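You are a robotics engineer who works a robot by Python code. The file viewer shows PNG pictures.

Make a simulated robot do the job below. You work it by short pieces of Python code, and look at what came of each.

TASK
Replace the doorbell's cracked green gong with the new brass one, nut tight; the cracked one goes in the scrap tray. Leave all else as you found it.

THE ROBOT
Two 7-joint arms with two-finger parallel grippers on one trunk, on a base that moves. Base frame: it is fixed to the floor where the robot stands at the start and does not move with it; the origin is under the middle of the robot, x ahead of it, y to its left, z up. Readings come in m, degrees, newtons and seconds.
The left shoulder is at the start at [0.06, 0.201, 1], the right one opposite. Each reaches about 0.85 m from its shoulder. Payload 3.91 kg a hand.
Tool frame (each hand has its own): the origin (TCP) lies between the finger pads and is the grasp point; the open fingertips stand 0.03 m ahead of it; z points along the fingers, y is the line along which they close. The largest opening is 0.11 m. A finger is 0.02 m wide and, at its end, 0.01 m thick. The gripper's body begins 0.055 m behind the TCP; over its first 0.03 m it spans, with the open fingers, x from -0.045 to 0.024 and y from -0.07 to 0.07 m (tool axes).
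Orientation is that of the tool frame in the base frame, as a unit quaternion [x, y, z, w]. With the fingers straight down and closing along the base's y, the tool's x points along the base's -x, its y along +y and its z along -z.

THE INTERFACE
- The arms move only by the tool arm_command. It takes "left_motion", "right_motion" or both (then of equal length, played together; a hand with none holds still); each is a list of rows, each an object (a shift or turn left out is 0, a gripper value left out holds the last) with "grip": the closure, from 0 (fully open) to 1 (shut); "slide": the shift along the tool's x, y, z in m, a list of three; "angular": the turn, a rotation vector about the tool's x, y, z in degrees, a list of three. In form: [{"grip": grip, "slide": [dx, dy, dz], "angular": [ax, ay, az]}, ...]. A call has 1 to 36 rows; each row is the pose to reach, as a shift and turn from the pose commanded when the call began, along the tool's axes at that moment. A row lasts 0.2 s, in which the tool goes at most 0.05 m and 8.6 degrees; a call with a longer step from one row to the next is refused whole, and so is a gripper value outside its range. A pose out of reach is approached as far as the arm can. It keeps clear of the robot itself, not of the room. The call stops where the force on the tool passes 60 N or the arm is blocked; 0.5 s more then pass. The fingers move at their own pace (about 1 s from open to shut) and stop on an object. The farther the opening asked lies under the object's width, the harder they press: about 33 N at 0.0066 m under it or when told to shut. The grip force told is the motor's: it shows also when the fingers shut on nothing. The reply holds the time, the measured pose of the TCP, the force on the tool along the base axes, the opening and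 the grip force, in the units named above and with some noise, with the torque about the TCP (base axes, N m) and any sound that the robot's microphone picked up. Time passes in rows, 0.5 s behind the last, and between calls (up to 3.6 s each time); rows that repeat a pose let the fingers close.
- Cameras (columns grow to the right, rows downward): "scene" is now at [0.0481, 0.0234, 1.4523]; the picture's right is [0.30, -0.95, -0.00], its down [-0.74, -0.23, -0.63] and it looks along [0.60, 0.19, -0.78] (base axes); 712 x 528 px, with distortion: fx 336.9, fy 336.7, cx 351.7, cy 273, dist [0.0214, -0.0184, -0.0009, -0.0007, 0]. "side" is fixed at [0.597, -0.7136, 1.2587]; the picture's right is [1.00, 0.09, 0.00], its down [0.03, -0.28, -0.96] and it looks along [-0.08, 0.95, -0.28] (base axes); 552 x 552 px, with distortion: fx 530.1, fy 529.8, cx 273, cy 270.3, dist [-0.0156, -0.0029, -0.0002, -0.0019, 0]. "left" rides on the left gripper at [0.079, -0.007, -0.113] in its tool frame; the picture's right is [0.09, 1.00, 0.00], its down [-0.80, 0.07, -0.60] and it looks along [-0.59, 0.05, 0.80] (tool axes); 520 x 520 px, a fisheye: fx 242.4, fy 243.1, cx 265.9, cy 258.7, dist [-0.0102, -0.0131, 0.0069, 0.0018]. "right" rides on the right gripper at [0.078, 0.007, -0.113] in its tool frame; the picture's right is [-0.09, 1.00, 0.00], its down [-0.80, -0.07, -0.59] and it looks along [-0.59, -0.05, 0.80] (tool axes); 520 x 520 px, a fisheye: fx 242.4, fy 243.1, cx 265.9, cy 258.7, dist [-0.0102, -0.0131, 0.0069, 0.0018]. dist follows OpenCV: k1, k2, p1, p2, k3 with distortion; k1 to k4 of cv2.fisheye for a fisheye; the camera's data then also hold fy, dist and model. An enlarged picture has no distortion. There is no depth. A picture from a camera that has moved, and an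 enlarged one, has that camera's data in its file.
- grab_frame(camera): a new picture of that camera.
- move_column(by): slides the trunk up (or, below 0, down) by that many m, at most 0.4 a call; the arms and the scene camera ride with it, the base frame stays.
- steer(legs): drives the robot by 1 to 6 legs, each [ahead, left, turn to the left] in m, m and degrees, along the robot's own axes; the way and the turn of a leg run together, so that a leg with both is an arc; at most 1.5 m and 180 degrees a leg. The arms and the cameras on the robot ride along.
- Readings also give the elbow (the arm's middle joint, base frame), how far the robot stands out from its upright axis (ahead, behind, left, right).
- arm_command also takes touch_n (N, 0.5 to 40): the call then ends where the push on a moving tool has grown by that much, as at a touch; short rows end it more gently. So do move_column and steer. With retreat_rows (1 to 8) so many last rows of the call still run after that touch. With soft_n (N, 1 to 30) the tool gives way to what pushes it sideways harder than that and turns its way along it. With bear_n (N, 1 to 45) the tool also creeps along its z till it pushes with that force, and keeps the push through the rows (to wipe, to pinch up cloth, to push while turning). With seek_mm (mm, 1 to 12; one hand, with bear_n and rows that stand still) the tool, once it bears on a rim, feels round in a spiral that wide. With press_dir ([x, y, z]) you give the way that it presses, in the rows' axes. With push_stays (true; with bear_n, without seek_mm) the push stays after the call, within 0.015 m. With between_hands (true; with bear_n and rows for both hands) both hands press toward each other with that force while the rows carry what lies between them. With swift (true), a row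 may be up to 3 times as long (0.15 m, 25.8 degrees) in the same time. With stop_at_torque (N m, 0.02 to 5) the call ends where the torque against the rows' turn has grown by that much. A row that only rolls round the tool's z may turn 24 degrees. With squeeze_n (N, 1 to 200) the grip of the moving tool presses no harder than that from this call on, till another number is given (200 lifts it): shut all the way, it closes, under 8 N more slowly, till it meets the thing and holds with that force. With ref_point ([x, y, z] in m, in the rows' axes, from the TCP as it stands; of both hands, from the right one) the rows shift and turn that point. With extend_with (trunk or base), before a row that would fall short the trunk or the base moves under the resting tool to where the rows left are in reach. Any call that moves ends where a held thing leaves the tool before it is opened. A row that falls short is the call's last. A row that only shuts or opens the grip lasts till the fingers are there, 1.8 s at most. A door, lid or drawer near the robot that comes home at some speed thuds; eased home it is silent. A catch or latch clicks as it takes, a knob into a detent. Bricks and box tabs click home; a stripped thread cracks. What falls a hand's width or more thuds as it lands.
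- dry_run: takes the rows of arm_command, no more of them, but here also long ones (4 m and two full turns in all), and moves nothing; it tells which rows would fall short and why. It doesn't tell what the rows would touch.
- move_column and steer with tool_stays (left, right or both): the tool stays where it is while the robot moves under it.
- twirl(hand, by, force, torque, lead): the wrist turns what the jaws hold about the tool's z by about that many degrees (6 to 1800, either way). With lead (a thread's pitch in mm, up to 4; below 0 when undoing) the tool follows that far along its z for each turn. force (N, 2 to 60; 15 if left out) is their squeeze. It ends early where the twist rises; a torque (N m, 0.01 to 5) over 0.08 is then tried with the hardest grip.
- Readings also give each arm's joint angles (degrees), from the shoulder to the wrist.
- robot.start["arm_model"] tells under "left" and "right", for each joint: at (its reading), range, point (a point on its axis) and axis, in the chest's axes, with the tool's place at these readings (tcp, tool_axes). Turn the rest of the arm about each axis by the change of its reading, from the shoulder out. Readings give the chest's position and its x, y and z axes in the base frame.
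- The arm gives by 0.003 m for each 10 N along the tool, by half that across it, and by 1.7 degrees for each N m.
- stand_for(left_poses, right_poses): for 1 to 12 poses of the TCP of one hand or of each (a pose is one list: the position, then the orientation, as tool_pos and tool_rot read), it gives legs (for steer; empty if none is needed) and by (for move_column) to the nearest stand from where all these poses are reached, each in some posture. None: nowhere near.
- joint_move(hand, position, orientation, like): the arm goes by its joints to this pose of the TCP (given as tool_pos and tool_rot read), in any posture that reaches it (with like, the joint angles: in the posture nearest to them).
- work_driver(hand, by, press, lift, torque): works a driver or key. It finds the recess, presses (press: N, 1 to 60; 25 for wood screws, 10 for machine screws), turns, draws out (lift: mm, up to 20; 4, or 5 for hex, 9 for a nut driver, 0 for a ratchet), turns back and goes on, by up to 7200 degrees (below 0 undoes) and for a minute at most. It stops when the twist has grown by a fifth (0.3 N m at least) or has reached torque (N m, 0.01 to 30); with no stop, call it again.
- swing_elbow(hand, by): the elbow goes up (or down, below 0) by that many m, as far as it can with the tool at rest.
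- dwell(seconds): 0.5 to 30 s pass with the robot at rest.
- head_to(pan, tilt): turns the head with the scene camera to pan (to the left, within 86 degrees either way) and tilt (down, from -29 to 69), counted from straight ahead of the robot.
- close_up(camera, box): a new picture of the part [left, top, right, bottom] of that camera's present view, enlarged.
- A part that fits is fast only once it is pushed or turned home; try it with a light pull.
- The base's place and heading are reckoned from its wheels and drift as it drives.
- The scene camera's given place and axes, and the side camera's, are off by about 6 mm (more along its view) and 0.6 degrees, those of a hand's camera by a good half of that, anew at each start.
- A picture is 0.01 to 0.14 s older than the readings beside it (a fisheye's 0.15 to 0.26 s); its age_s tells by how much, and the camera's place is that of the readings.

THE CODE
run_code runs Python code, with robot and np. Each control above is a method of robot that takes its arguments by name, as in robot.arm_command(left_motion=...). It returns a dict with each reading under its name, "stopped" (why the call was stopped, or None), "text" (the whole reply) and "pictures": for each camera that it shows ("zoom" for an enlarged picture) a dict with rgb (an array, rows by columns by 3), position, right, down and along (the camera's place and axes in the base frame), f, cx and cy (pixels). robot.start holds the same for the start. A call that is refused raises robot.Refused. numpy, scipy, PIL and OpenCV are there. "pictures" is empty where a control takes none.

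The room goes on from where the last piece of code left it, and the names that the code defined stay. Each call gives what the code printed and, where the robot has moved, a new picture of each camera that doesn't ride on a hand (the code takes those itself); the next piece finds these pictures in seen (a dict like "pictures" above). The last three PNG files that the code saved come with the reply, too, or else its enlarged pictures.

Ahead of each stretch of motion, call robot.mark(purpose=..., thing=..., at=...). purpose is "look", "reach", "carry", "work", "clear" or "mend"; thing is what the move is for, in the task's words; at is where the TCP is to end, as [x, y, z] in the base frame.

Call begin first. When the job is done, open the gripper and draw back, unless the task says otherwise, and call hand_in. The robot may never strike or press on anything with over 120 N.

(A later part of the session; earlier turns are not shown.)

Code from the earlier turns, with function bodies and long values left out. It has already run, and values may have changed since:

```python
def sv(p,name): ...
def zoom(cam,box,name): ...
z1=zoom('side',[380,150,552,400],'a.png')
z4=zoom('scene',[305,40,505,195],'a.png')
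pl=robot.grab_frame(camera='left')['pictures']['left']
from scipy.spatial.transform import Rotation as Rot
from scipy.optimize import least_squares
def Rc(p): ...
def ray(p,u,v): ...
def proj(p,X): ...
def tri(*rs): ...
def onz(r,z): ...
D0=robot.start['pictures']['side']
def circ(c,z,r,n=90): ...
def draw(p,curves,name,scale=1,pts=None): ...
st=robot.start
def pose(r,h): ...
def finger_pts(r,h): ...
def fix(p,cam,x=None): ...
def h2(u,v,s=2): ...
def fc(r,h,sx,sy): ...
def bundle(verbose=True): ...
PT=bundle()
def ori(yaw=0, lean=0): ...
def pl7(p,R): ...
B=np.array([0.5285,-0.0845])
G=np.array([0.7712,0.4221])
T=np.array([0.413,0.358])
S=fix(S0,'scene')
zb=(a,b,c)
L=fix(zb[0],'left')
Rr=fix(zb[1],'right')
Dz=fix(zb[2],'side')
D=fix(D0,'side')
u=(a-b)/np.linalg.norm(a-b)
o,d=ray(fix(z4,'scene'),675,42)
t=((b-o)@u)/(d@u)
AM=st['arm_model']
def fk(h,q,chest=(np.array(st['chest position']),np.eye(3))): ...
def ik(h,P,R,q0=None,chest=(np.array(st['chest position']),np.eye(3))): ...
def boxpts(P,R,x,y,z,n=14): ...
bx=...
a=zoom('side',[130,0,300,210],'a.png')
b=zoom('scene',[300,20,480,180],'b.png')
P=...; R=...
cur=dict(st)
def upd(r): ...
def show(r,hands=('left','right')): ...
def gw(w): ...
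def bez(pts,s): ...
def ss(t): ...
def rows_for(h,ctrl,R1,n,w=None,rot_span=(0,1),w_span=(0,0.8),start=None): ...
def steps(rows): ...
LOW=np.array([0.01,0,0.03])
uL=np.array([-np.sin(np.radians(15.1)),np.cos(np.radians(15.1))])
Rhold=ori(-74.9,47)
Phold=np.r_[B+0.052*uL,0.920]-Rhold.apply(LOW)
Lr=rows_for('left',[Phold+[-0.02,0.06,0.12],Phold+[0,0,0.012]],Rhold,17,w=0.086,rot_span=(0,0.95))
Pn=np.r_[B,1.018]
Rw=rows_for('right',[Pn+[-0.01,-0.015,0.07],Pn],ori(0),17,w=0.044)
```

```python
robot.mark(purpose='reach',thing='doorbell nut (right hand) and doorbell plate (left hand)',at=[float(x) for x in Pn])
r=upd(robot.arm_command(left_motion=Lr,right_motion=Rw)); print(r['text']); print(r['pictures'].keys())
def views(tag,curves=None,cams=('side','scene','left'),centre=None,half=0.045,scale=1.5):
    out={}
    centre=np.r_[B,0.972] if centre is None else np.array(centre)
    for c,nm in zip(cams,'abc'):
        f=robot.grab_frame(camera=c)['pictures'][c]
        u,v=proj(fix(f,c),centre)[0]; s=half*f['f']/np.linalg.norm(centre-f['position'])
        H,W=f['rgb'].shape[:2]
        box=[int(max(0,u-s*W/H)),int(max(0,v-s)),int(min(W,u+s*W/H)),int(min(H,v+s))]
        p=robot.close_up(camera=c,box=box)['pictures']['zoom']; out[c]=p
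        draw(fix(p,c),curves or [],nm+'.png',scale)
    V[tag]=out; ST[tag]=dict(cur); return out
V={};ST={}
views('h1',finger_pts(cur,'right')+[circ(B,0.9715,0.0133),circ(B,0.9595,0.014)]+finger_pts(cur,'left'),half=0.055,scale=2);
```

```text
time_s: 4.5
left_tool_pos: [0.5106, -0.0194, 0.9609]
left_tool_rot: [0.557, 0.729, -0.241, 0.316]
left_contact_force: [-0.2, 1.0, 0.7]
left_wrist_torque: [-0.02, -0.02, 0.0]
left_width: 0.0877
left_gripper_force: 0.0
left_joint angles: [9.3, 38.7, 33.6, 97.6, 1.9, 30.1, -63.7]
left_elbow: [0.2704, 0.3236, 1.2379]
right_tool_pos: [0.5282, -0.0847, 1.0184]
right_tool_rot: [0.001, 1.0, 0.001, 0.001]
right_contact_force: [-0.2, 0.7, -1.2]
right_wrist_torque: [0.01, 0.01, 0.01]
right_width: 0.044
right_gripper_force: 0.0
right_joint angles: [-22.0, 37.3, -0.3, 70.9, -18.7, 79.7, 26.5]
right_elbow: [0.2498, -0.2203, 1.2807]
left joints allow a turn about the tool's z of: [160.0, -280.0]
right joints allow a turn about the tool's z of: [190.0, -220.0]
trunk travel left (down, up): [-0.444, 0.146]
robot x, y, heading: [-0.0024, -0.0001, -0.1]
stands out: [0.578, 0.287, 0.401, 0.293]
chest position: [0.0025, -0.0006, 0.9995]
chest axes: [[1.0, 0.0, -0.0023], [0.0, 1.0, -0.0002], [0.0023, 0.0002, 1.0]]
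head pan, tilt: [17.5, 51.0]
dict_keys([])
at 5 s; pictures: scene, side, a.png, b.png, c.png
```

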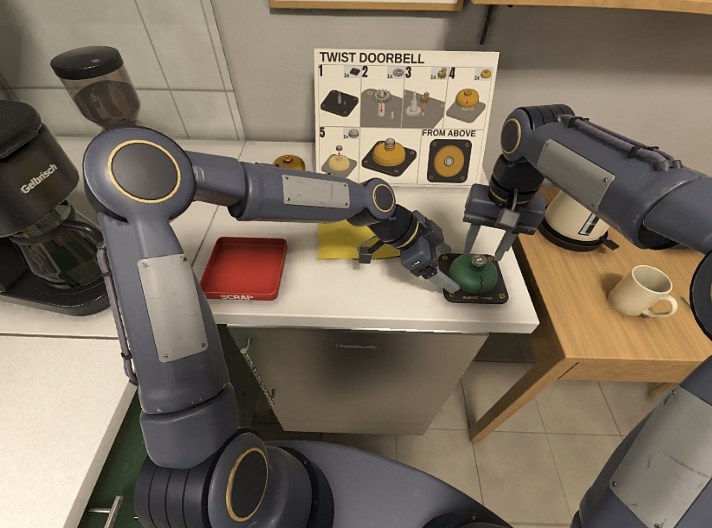

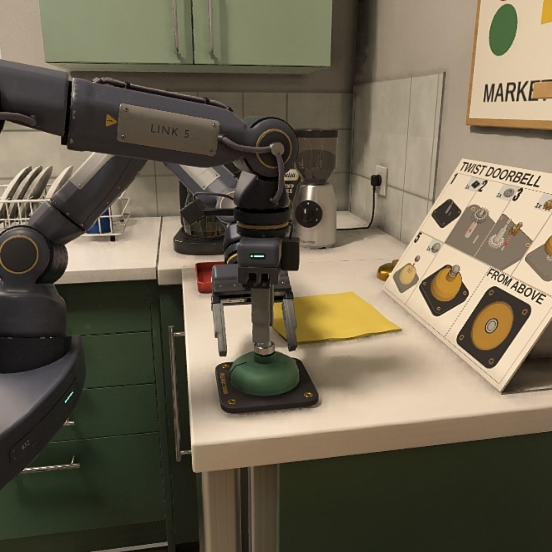

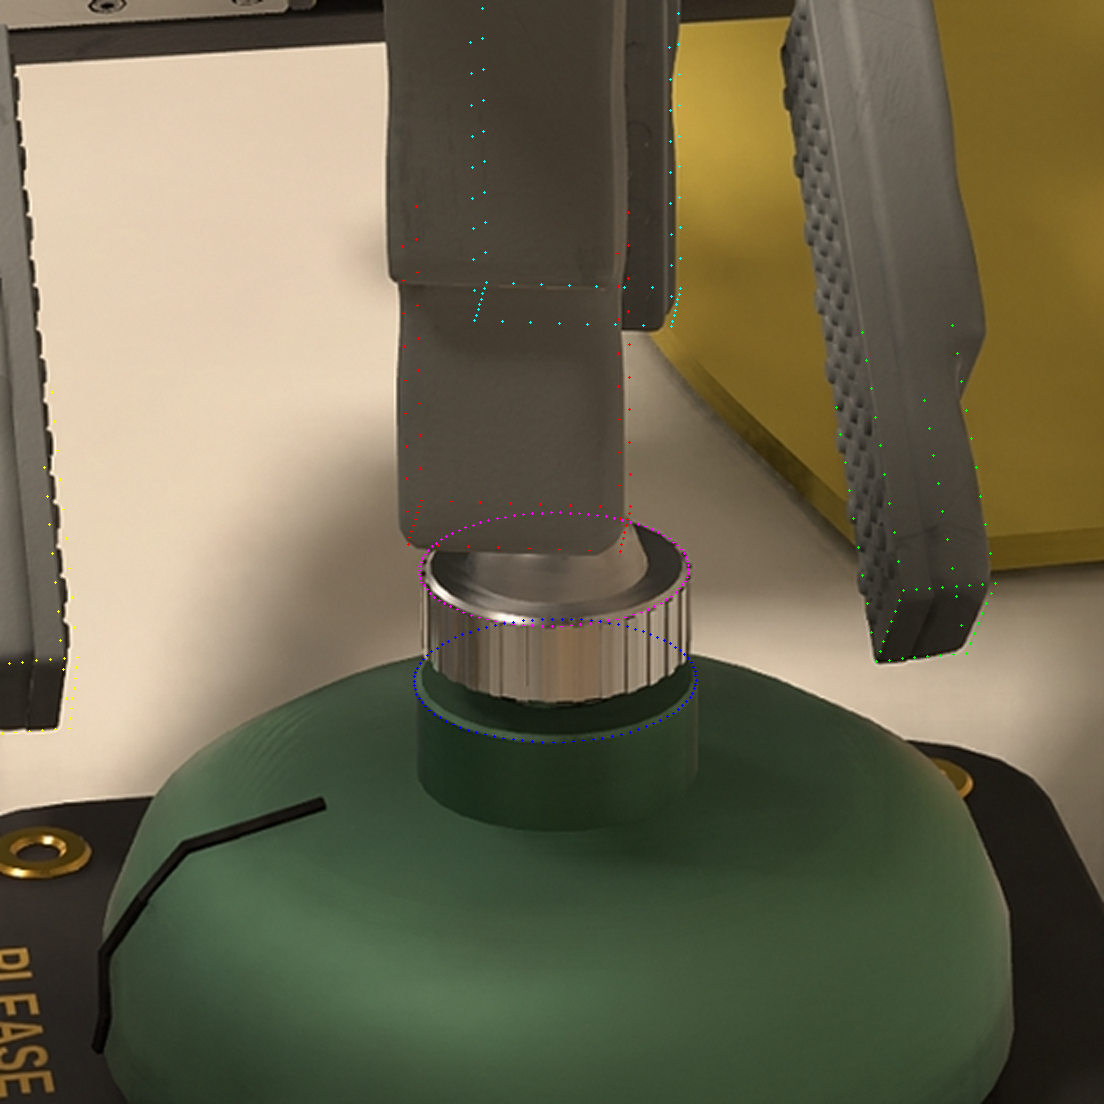

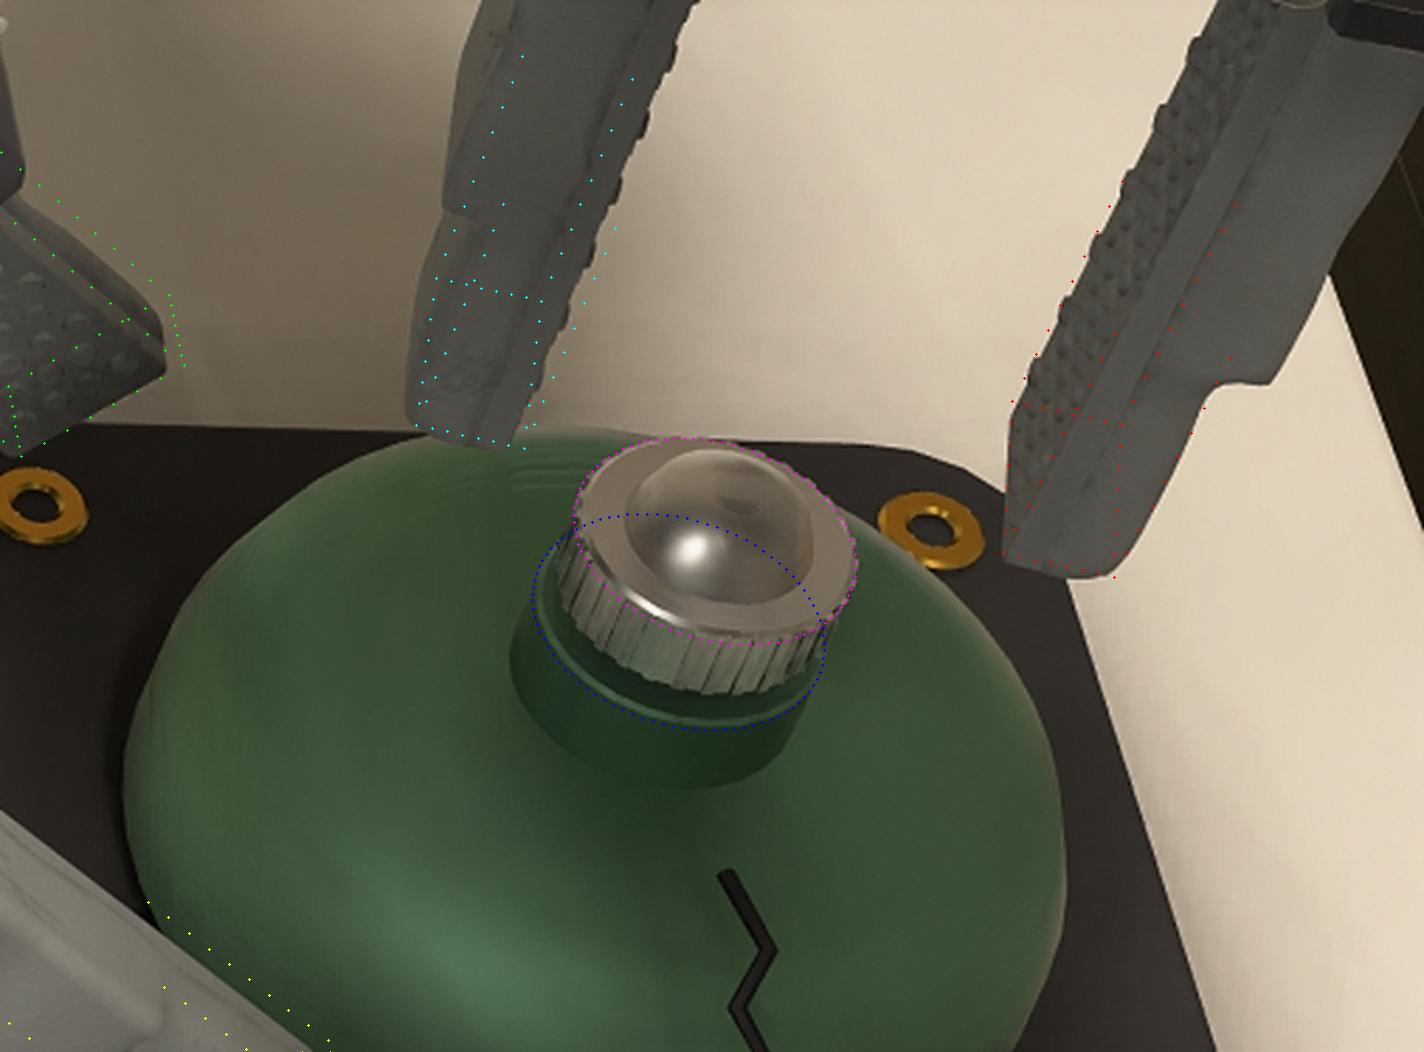

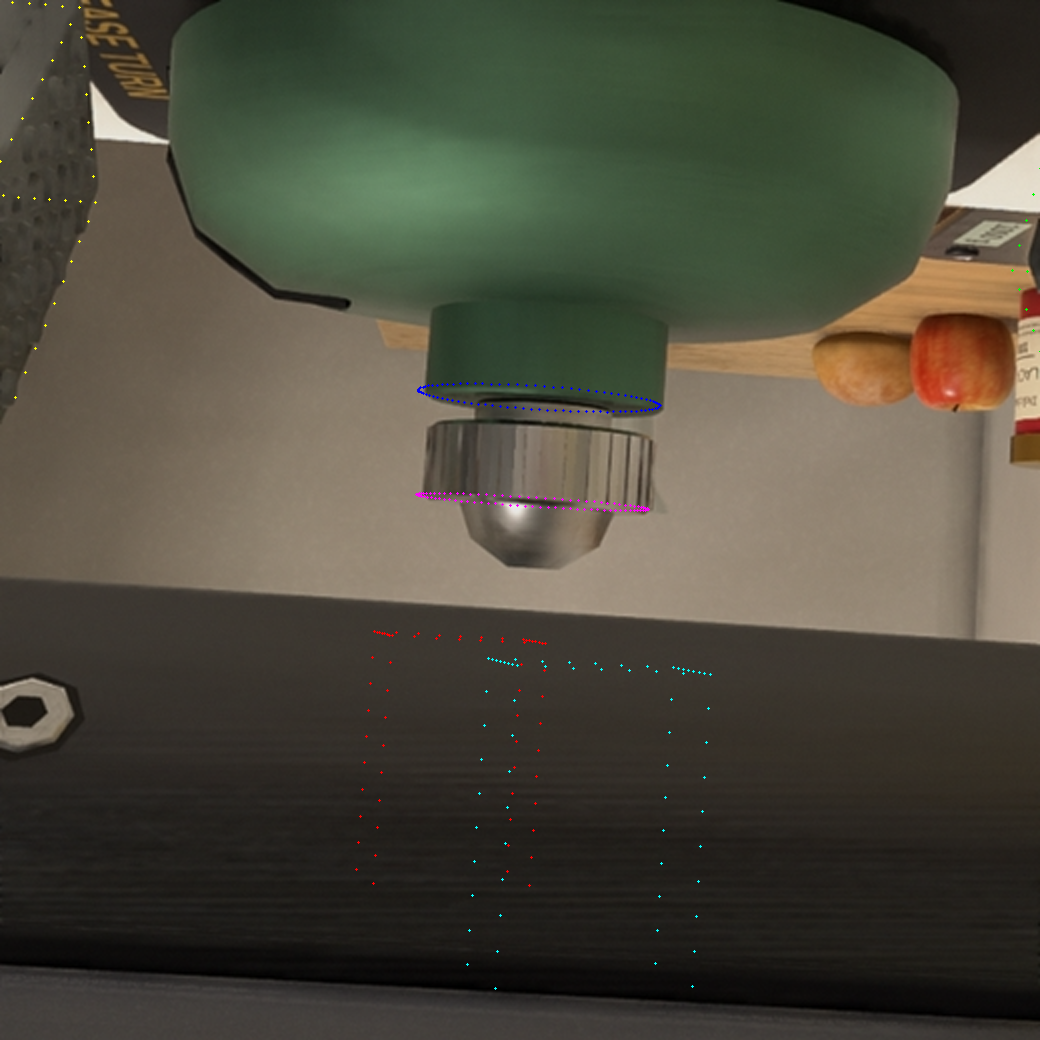

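```python
B=np.array([0.5292,-0.0851])
def tdir(h,v): return [float(x) for x in pose(cur,h)[1].inv().apply(v)]
robot.mark(purpose='work',thing='doorbell plate, held down',at=[float(x) for x in Phold])
rows=rows_for('left',[Phold+[0.0005,-0.0005,0.002]],None,4)
rows+= [rows[-1]]*6
r=upd(robot.arm_command(left_motion=[{'slide':[0,0,0]}]*10,bear_n=15,press_dir=tdir('left',[0,0,-1]),push_stays=True)); print(r['text'])
views('h2',finger_pts(cur,'right')+[circ(B,0.9715,0.0133),circ(B,0.9595,0.014)]+finger_pts(cur,'left'),cams=('side','right'),half=0.07,scale=2);
```

```text
time_s: 6.8
left_tool_pos: [0.5104, -0.0194, 0.9486]
left_tool_rot: [0.555, 0.728, -0.245, 0.32]
left_contact_force: [-1.1, -0.3, 15.1]
left_mean force: [-0.15, 0.0, 11.25]
left_still pressing with: 15
left_wrist_torque: [-0.24, 0.13, -0.03]
left_width: 0.0877
left_gripper_force: 0.1
left_joint angles: [10.6, 40.5, 34.3, 98.4, 1.9, 28.2, -65.2]
left_elbow: [0.2773, 0.3272, 1.2281]
right_tool_pos: [0.5279, -0.0847, 1.0185]
right_tool_rot: [0.001, 1.0, 0.001, 0.001]
right_contact_force: [0.8, 0.0, -1.0]
right_mean force: [0.13, 0.19, -0.01]
right_wrist_torque: [-0.01, -0.02, 0.01]
right_width: 0.044
right_gripper_force: 0.0
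right_joint angles: [-22.0, 37.4, -0.3, 70.8, -18.6, 79.7, 26.5]
right_elbow: [0.2502, -0.2208, 1.2764]
left joints allow a turn about the tool's z of: [160.0, -280.0]
trunk travel left (down, up): [-0.444, 0.146]
robot x, y, heading: [-0.0024, -0.0001, -0.1]
stands out: [0.578, 0.287, 0.405, 0.293]
chest position: [0.0011, 0.0005, 0.999]
chest axes: [[1.0, 0.0, -0.0014], [0.0, 1.0, -0.0003], [0.0014, 0.0003, 1.0]]
head pan, tilt: [17.5, 51.0]
at 7 s; pictures: scene, side, a.png, b.png
```

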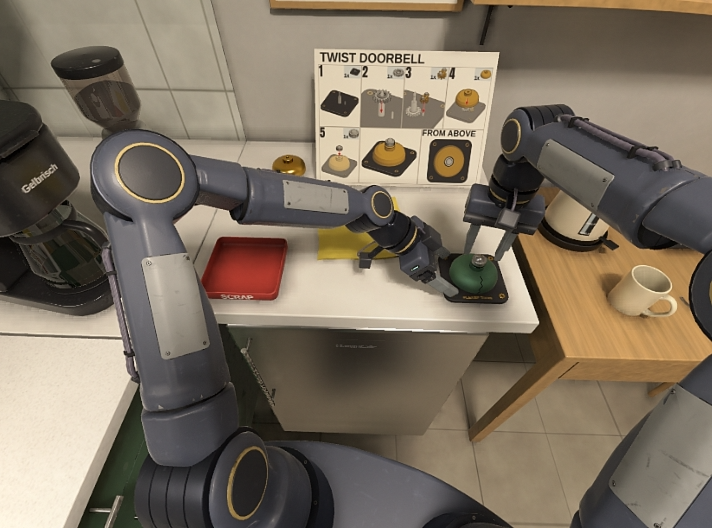

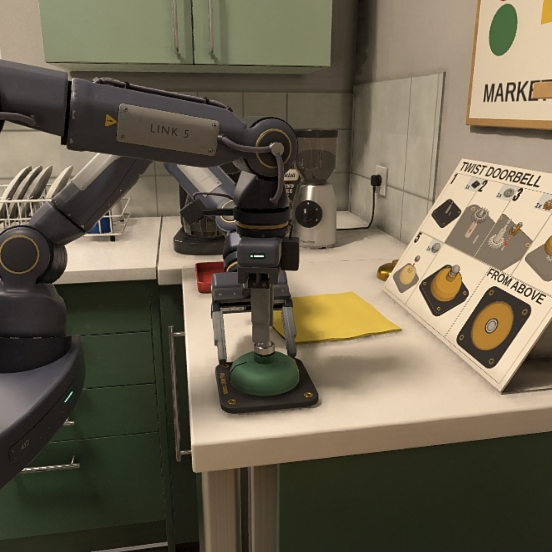

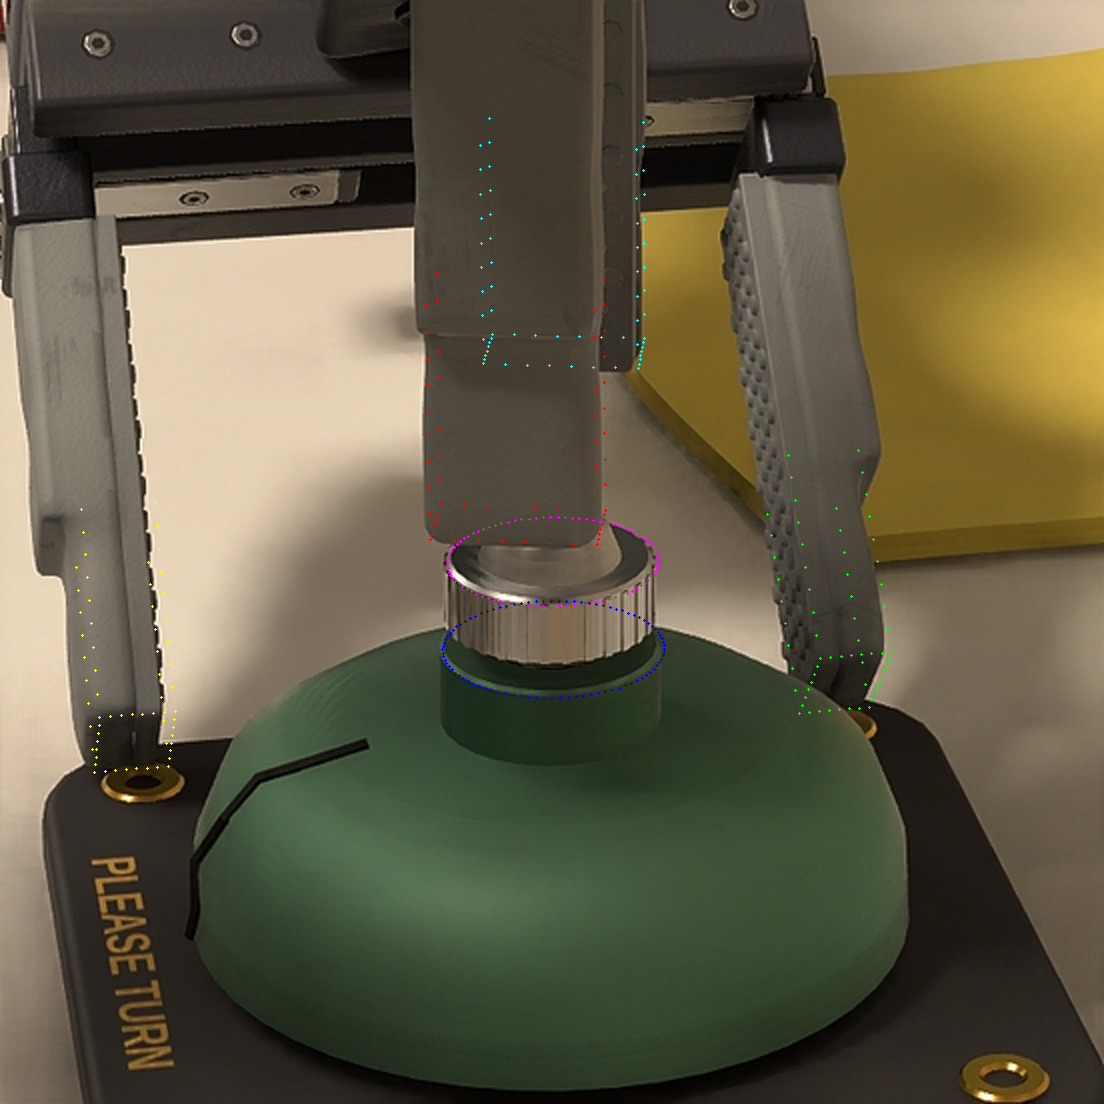

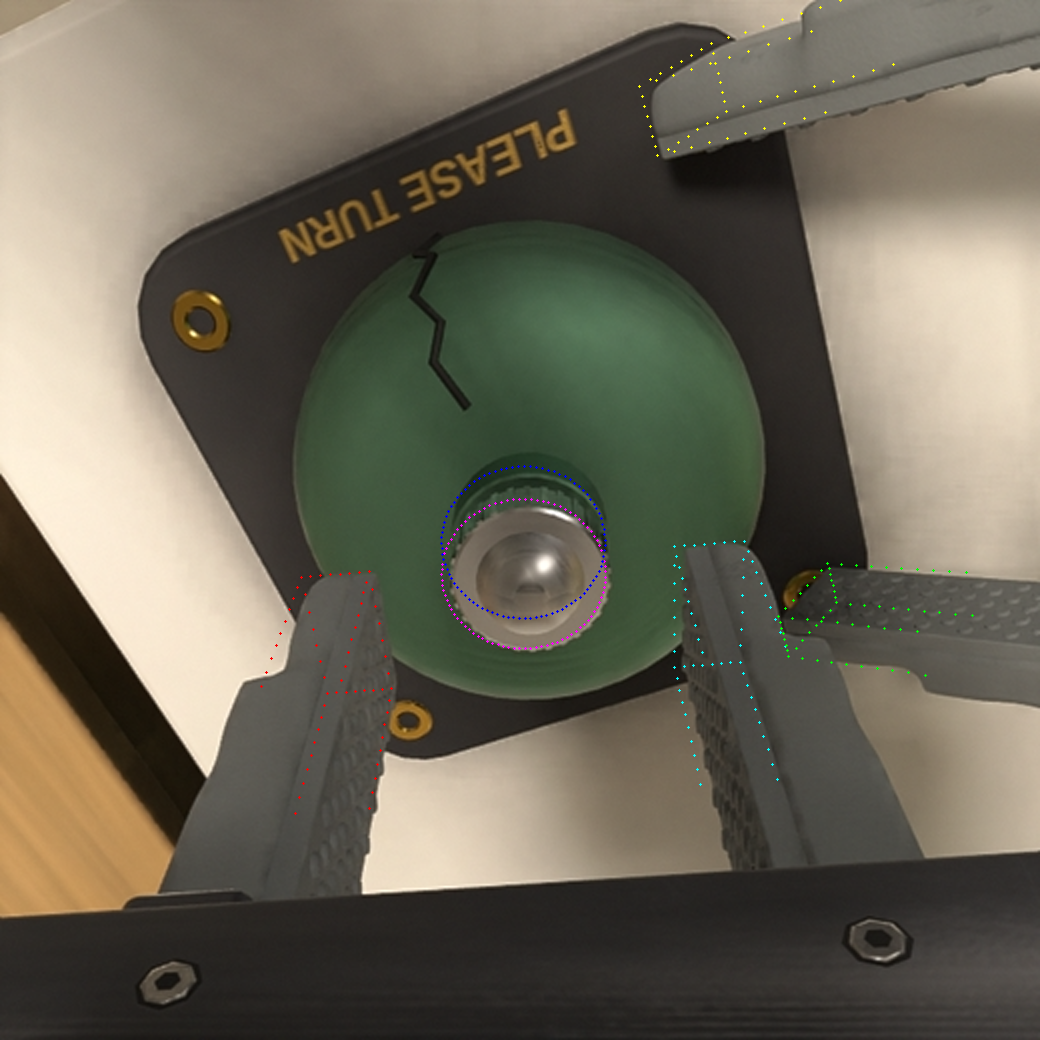

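```python
BR=np.array([0.529,-0.085])
Pg=np.r_[BR,0.9922]
robot.mark(purpose='reach',thing='nut',at=[float(x) for x in Pg])
r=upd(robot.arm_command(right_motion=rows_for('right',[Pg],ori(0),4,w=0.036))); show(r)
n0=views('n0',[],cams=('left',),half=0.022,scale=1)['left']; sv(n0,'c.png')
robot.mark(purpose='work',thing='nut, undone',at=[float(x) for x in Pg+[0,0,0.001]])
r=upd(robot.twirl(hand='right',by=-360,force=20,torque=0.6,lead=-1.25)); print(r['text'])
views('n1',[],cams=('left','side'),half=0.022,scale=1);
```

```text
t 8.3 stopped None
left ('tool_pos', [0.5104, -0.0194, 0.9486]) ('tool_rot', [0.555, 0.728, -0.245, 0.32]) ('contact_force', [-0.4, -0.1, 15.0]) ('wrist_torque', [-0.26, 0.15, -0.03]) ('width', 0.0877) ('gripper_force', 0.1) ('joint angles', [10.5, 40.4, 34.3, 98.4, 1.9, 28.2, -65.2])
right ('tool_pos', [0.5295, -0.0851, 0.9917]) ('tool_rot', [0.001, 1.0, 0.0, 0.001]) ('contact_force', [0.0, -0.3, -0.2]) ('wrist_torque', [0.01, -0.01, 0.02]) ('width', 0.036) ('gripper_force', 0.0) ('joint angles', [-21.1, 38.6, -0.6, 73.6, -18.9, 75.7, 26.6])
{'left_still pressing with': 15, "right joints allow a turn about the tool's z of": [190.0, -220.0]} [0.0011, 0.0005, 0.999]
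time_s: 21.0
left_tool_pos: [0.5104, -0.0194, 0.9486]
left_tool_rot: [0.556, 0.728, -0.244, 0.319]
left_contact_force: [-0.1, 0.8, 13.9]
left_mean force: [-0.04, 0.4, 14.21]
left_still pressing with: 15
left_wrist_torque: [-0.27, 0.14, -0.02]
left_width: 0.0877
left_gripper_force: 0.1
left_joint angles: [10.5, 40.4, 34.2, 98.4, 1.9, 28.2, -65.2]
left_elbow: [0.2755, 0.3239, 1.2276]
right_tool_pos: [0.5302, -0.0842, 0.9942]
right_tool_rot: [1.0, 0.002, 0.002, 0.002]
right_contact_force: [1.0, -0.1, 0.2]
right_mean force: [0.15, 0.37, -1.88]
right_wrist_torque: [-0.02, 0.04, 0.03]
right_width: 0.0384
right_gripper_force: 0.0
right_joint angles: [-2.8, 41.9, 31.4, 73.1, -38.5, 82.8, -141.6]
right_elbow: [0.2885, -0.2762, 1.2394]
trunk travel left (down, up): [-0.444, 0.146]
robot x, y, heading: [-0.0024, -0.0001, -0.1]
stands out: [0.633, 0.287, 0.405, 0.357]
chest position: [0.0012, 0.0004, 0.999]
chest axes: [[1.0, 0.0, -0.0015], [0.0, 1.0, -0.0002], [0.0015, 0.0002, 1.0]]
head pan, tilt: [17.5, 51.0]
fingers rolled: -360.0
strokes: 3
at 21 s; pictures: scene, side, c.png, a.png, b.png
```

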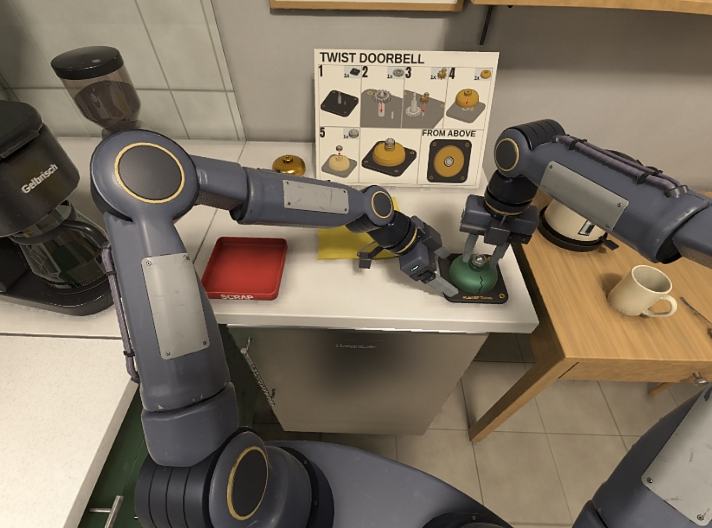

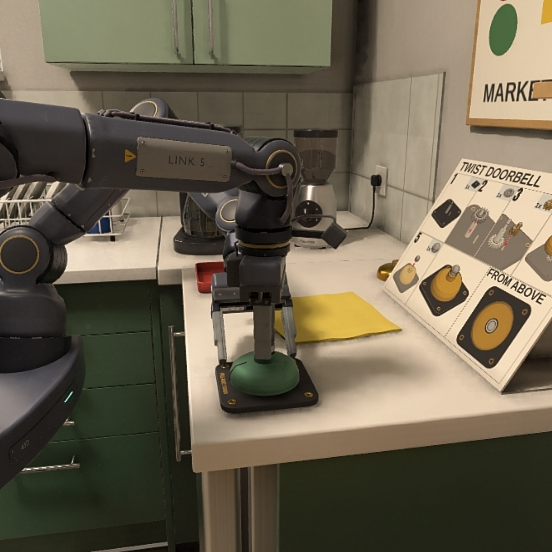

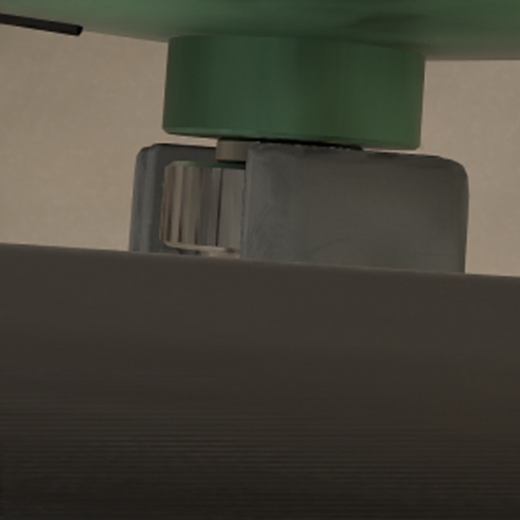

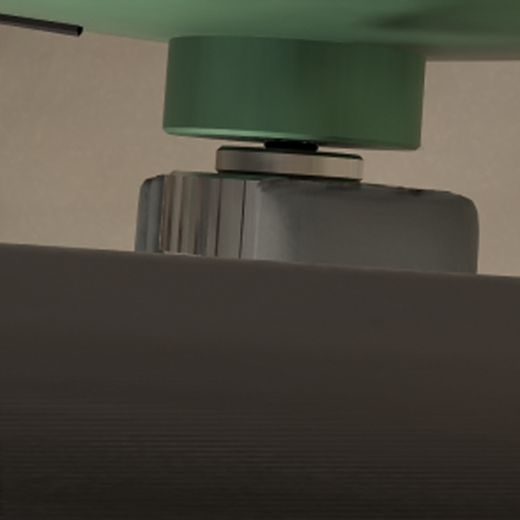

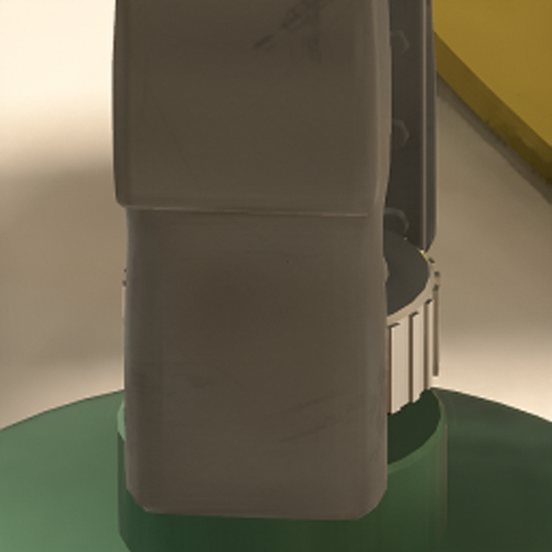

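```python
robot.mark(purpose='work',thing='nut, undone',at=[float(x) for x in Pg+[0,0,0.004]])
r=upd(robot.twirl(hand='right',by=-900,force=15,lead=-1.0)); print(r['text'])
views('n2',[],cams=('left','side'),half=0.022,scale=1);
```

```text
time_s: 61.3
left_tool_pos: [0.5104, -0.0194, 0.9486]
left_tool_rot: [0.556, 0.728, -0.244, 0.319]
left_contact_force: [0.5, -0.3, 14.6]
left_mean force: [0.11, 0.01, 14.29]
left_still pressing with: 15
left_wrist_torque: [-0.26, 0.14, -0.01]
left_width: 0.0877
left_gripper_force: 0.2
left_joint angles: [10.5, 40.4, 34.3, 98.4, 1.9, 28.1, -65.1]
left_elbow: [0.2755, 0.3239, 1.2276]
right_tool_pos: [0.5302, -0.086, 0.9987]
right_tool_rot: [1.0, 0.005, 0.001, -0.001]
right_contact_force: [1.1, 0.1, -0.6]
right_mean force: [0.2, 0.05, -2.31]
right_wrist_torque: [0.03, 0.0, 0.01]
right_width: 0.0383
right_gripper_force: 0.1
right_joint angles: [-4.9, 40.9, 27.7, 72.8, -35.8, 82.0, -143.6]
right_elbow: [0.2796, -0.2709, 1.2484]
trunk travel left (down, up): [-0.444, 0.146]
robot x, y, heading: [-0.0024, -0.0001, -0.1]
stands out: [0.633, 0.287, 0.405, 0.351]
chest position: [0.0011, 0.0004, 0.9991]
chest axes: [[1.0, 0.0, -0.0015], [0.0, 1.0, -0.0002], [0.0015, 0.0002, 1.0]]
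head pan, tilt: [17.5, 51.0]
fingers rolled: -900.0
strokes: 6
at 61 s; pictures: scene, side, a.png, b.png
```

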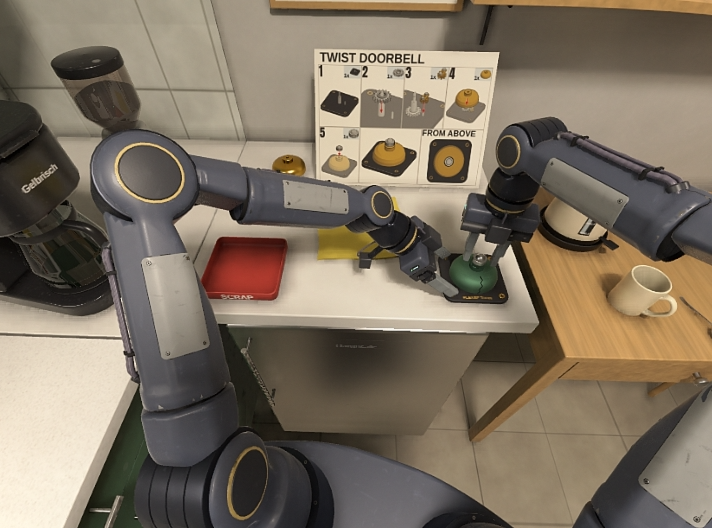

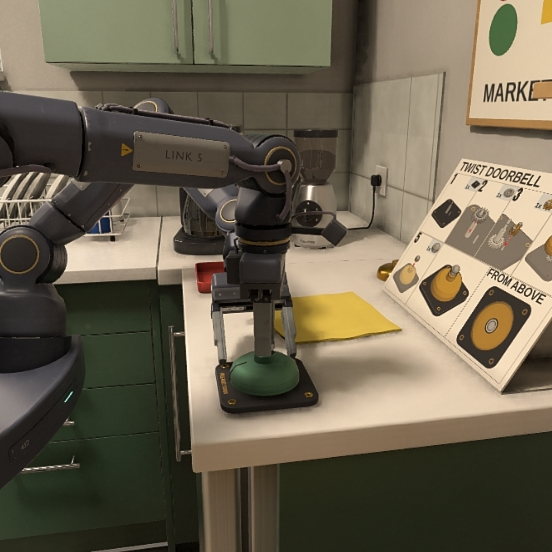

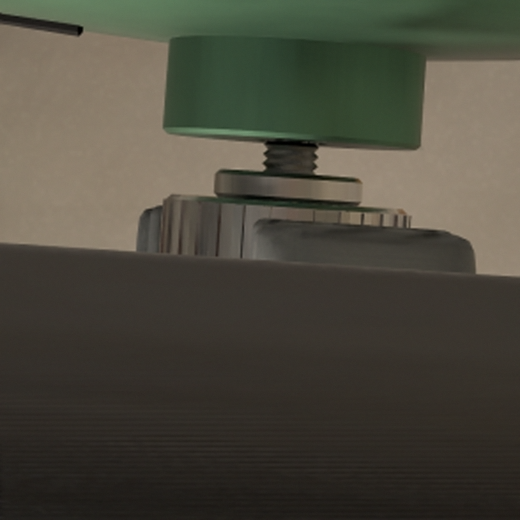

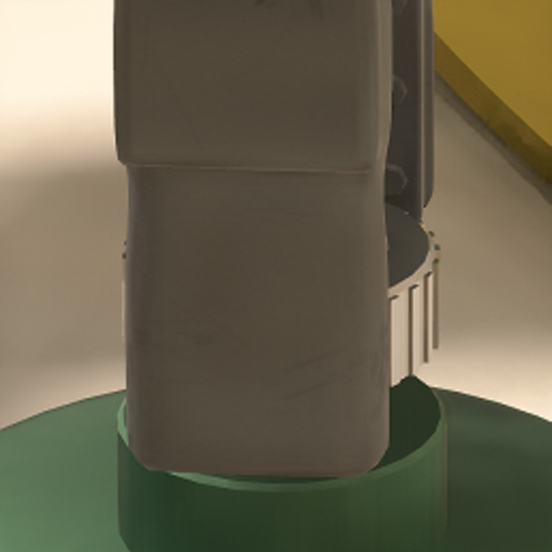

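```python
robot.mark(purpose='work',thing='nut, undone',at=[float(x) for x in Pg+[0,0,0.008]])
r=upd(robot.arm_command(right_motion=rows_for('right',[np.r_[0.5295,-0.0852,0.9955]],None,1))); show(r,('right',))
r=upd(robot.twirl(hand='right',by=-1800,force=15,lead=-1.0)); print(r['text'])
views('n3',[],cams=('left','side','right'),half=0.025,scale=1.5);
```

```text
t 61.8 stopped None
right ('tool_pos', [0.5297, -0.0832, 0.9935]) ('tool_rot', [1.0, 0.005, 0.0, 0.0]) ('contact_force', [-0.7, 0.0, 0.5]) ('wrist_torque', [0.02, 0.03, -0.01]) ('width', 0.0383) ('gripper_force', 0.1) ('joint angles', [-4.9, 41.1, 27.6, 73.2, -35.9, 81.5, -143.4])
{'left_still pressing with': 15, "right joints allow a turn about the tool's z of": [360.0, -30.0]} [0.0012, 0.0004, 0.999]
time_s: 73.2
left_tool_pos: [0.5105, -0.0193, 0.9486]
left_tool_rot: [0.556, 0.728, -0.244, 0.319]
left_contact_force: [0.2, 0.5, 14.1]
left_still pressing with: 15
left_wrist_torque: [-0.28, 0.11, 0.0]
left_width: 0.0877
left_gripper_force: 0.0
left_joint angles: [10.5, 40.4, 34.2, 98.4, 1.9, 28.2, -65.2]
left_elbow: [0.2755, 0.3239, 1.2276]
right_tool_pos: [0.53, -0.0853, 0.9996]
right_tool_rot: [0.996, 0.093, 0.001, 0.0]
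right_contact_force: [-0.1, -0.6, -0.5]
right_wrist_torque: [0.01, 0.03, -0.02]
right_width: 0.025
right_gripper_force: 12.3
right_joint angles: [-4.1, 41.1, 29.4, 72.7, -36.8, 82.9, -153.1]
right_elbow: [0.2785, -0.2758, 1.2463]
trunk travel left (down, up): [-0.444, 0.146]
robot x, y, heading: [-0.0024, -0.0001, -0.1]
stands out: [0.631, 0.287, 0.405, 0.354]
chest position: [0.0012, 0.0004, 0.999]
chest axes: [[1.0, 0.0, -0.0016], [0.0, 1.0, -0.0002], [0.0016, 0.0002, 1.0]]
head pan, tilt: [17.5, 51.0]
fingers rolled: -190.0
strokes: 2
stopped: it has come off its thread and is still held
at 73 s; pictures: scene, side, a.png, b.png, c.png
```

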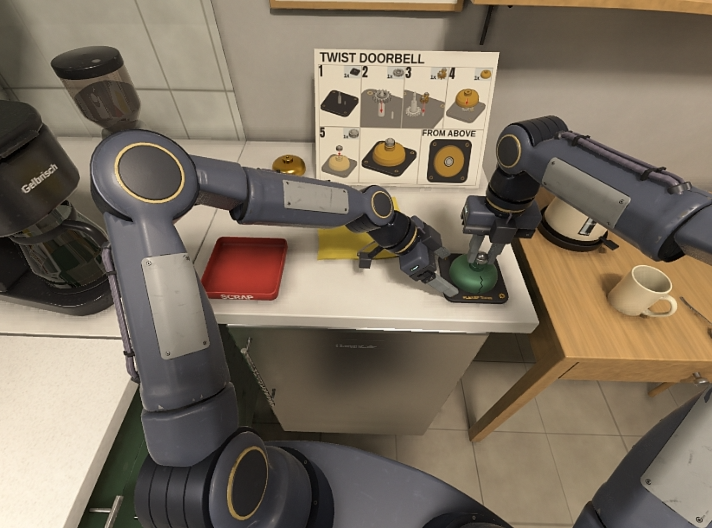

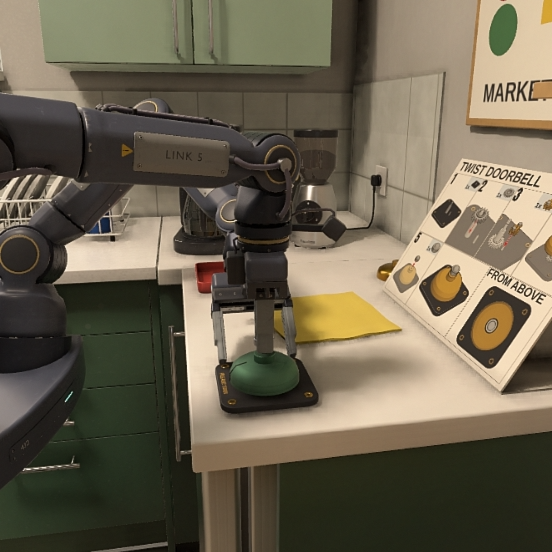

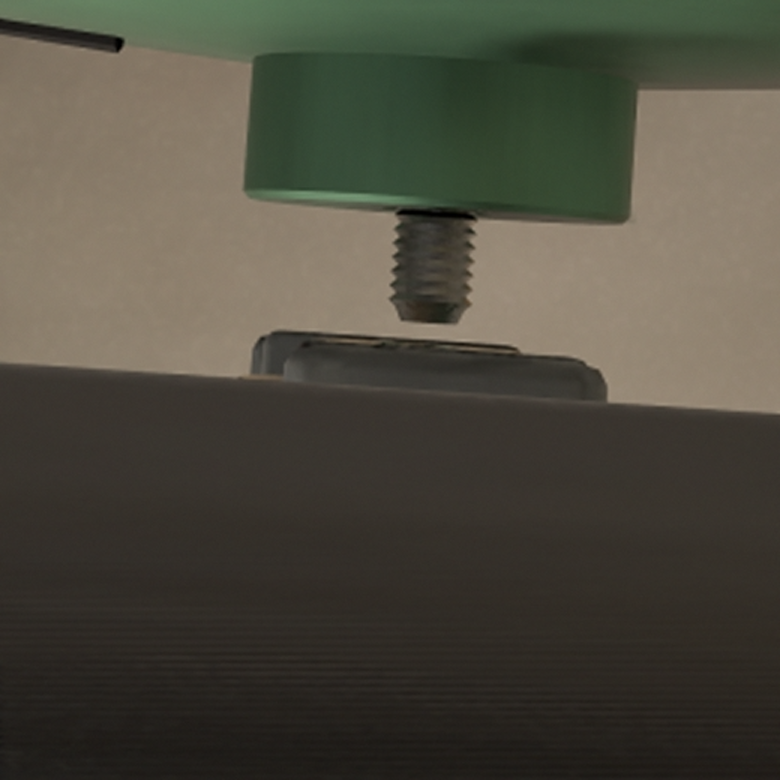

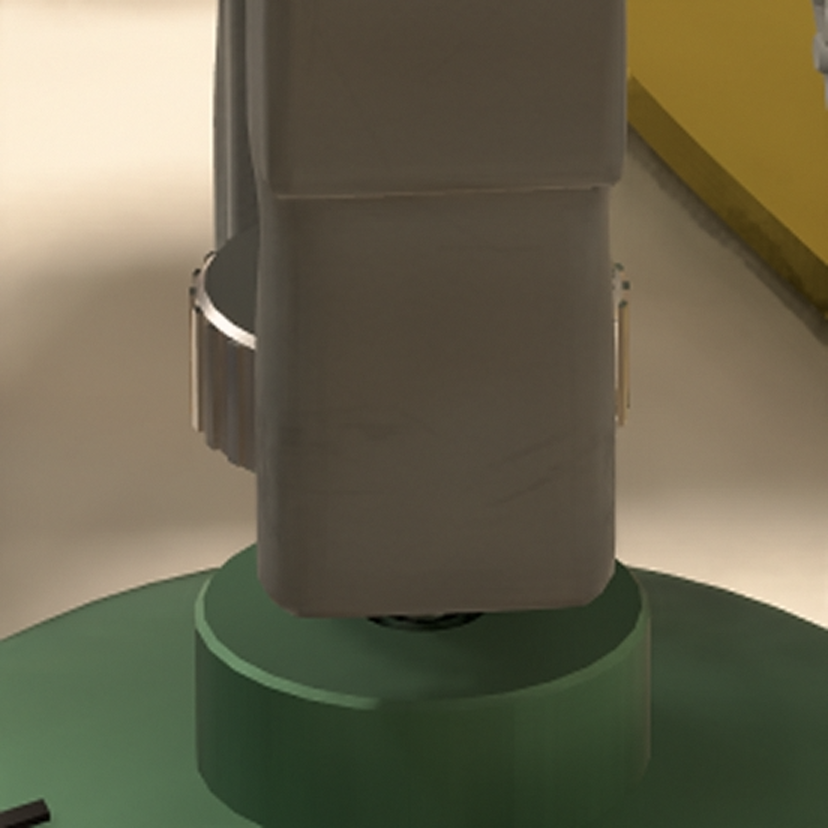

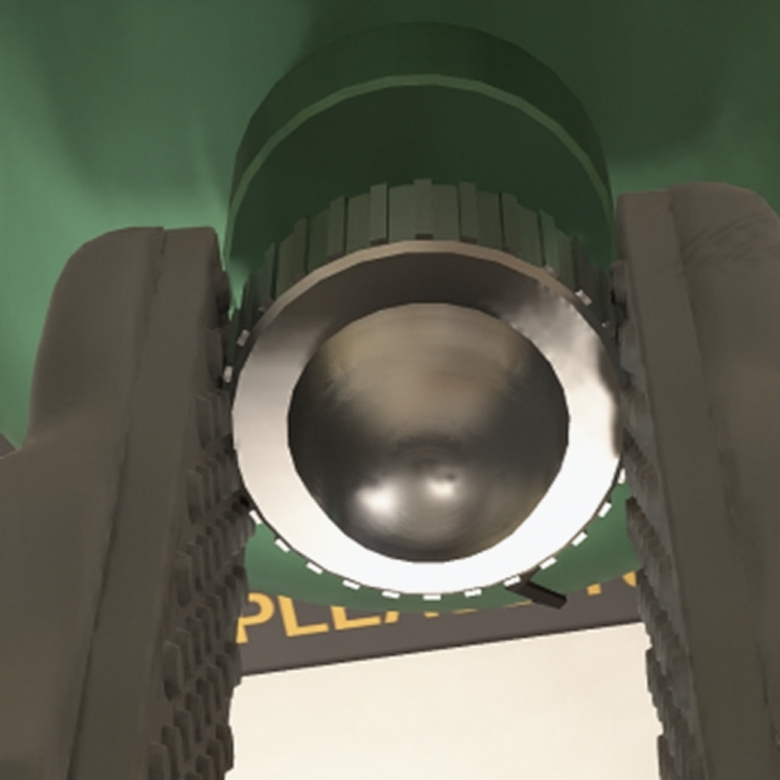

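```python
nut_off=pose(cur,'right')
BL=np.array([0.5294,-0.0853])
Rg=ori(-74.9,36)
Pboss=np.r_[BL+0.001*uL,0.9512]-Rg.apply(LOW)
Ppark=np.array([0.43,-0.22,1.04])
robot.mark(purpose='carry',thing='nut, held aside',at=[float(x) for x in Ppark])
P0=pose(cur,'right')[0]
r=upd(robot.arm_command(right_motion=rows_for('right',[P0+[0,0,0.045],Ppark],None,8))); show(r,('right',))
views('stud',[],cams=('scene','side'),half=0.025,centre=np.r_[B,0.96]);
robot.mark(purpose='reach',thing='cracked green gong',at=[float(x) for x in Pboss])
P0=pose(cur,'left')[0]
rows=rows_for('left',[P0+[0,0,0.04],Pboss+np.r_[0.03*uL,0.02],Pboss],Rg,10,w=0.042,w_span=(0.35,0.9))
Pq,Rq=pose(cur,'left')
for row in rows:
    q=Pq+Rq.apply(row['slide'])+(Rq*Rot.from_rotvec(row['angular'],degrees=True)).apply(LOW)
    print(round(np.linalg.norm(q[:2]-BL),4),round(q[2],4),round((1-row['grip'])*.055,4))
r=upd(robot.arm_command(left_motion=rows)); show(r)
views('g0',finger_pts(cur,'left')+[circ(BL,0.9595,0.014),circ(BL,0.950,0.014)],half=0.035,centre=np.r_[B,0.957],scale=1.5);
```

```text
t 75.2 stopped None
right ('tool_pos', [0.4295, -0.2202, 1.041]) ('tool_rot', [0.996, 0.093, 0.001, -0.001]) ('contact_force', [-0.5, -0.5, -0.8]) ('wrist_torque', [-0.01, 0.01, 0.0]) ('width', 0.0243) ('gripper_force', 30.9) ('joint angles', [15.0, 14.6, 30.8, 94.1, -27.2, 80.1, -169.0])
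{'left_still pressing with': 15, "right joints allow a turn about the tool's z of": [350.0, 0.0]} [0.0007, 0.0, 0.999]
0.0531 0.9241 0.0439
0.0527 0.9322 0.0439
0.0506 0.9423 0.0439
0.0458 0.9518 0.0418
0.0382 0.9584 0.0376
0.0287 0.9611 0.0335
0.0186 0.9601 0.0293
0.0096 0.9566 0.0252
0.0033 0.9529 0.021
0.001 0.9512 0.021
t 77.5 stopped None
left ('tool_pos', [0.5276, -0.0727, 0.9797]) ('tool_rot', [0.578, 0.756, -0.186, 0.244]) ('contact_force', [-2.6, 6.5, 11.4]) ('wrist_torque', [0.0, 0.09, -0.06]) ('width', 0.0427) ('gripper_force', 0.1) ('joint angles', [-11.0, 42.0, 21.4, 83.5, -7.2, 42.0, -46.4])
right ('tool_pos', [0.4292, -0.2203, 1.0411]) ('tool_rot', [0.996, 0.093, 0.001, 0.0]) ('contact_force', [-0.1, -0.2, -0.4]) ('wrist_torque', [-0.03, 0.01, -0.01]) ('width', 0.0243) ('gripper_force', 31.5) ('joint angles', [14.9, 14.7, 30.8, 94.1, -27.3, 80.1, -168.9])
{"left joints allow a turn about the tool's z of": [160.0, -260.0]} [0.0007, 0.0003, 0.9992]
at 78 s; pictures: scene, side, a.png, b.png, c.png
```

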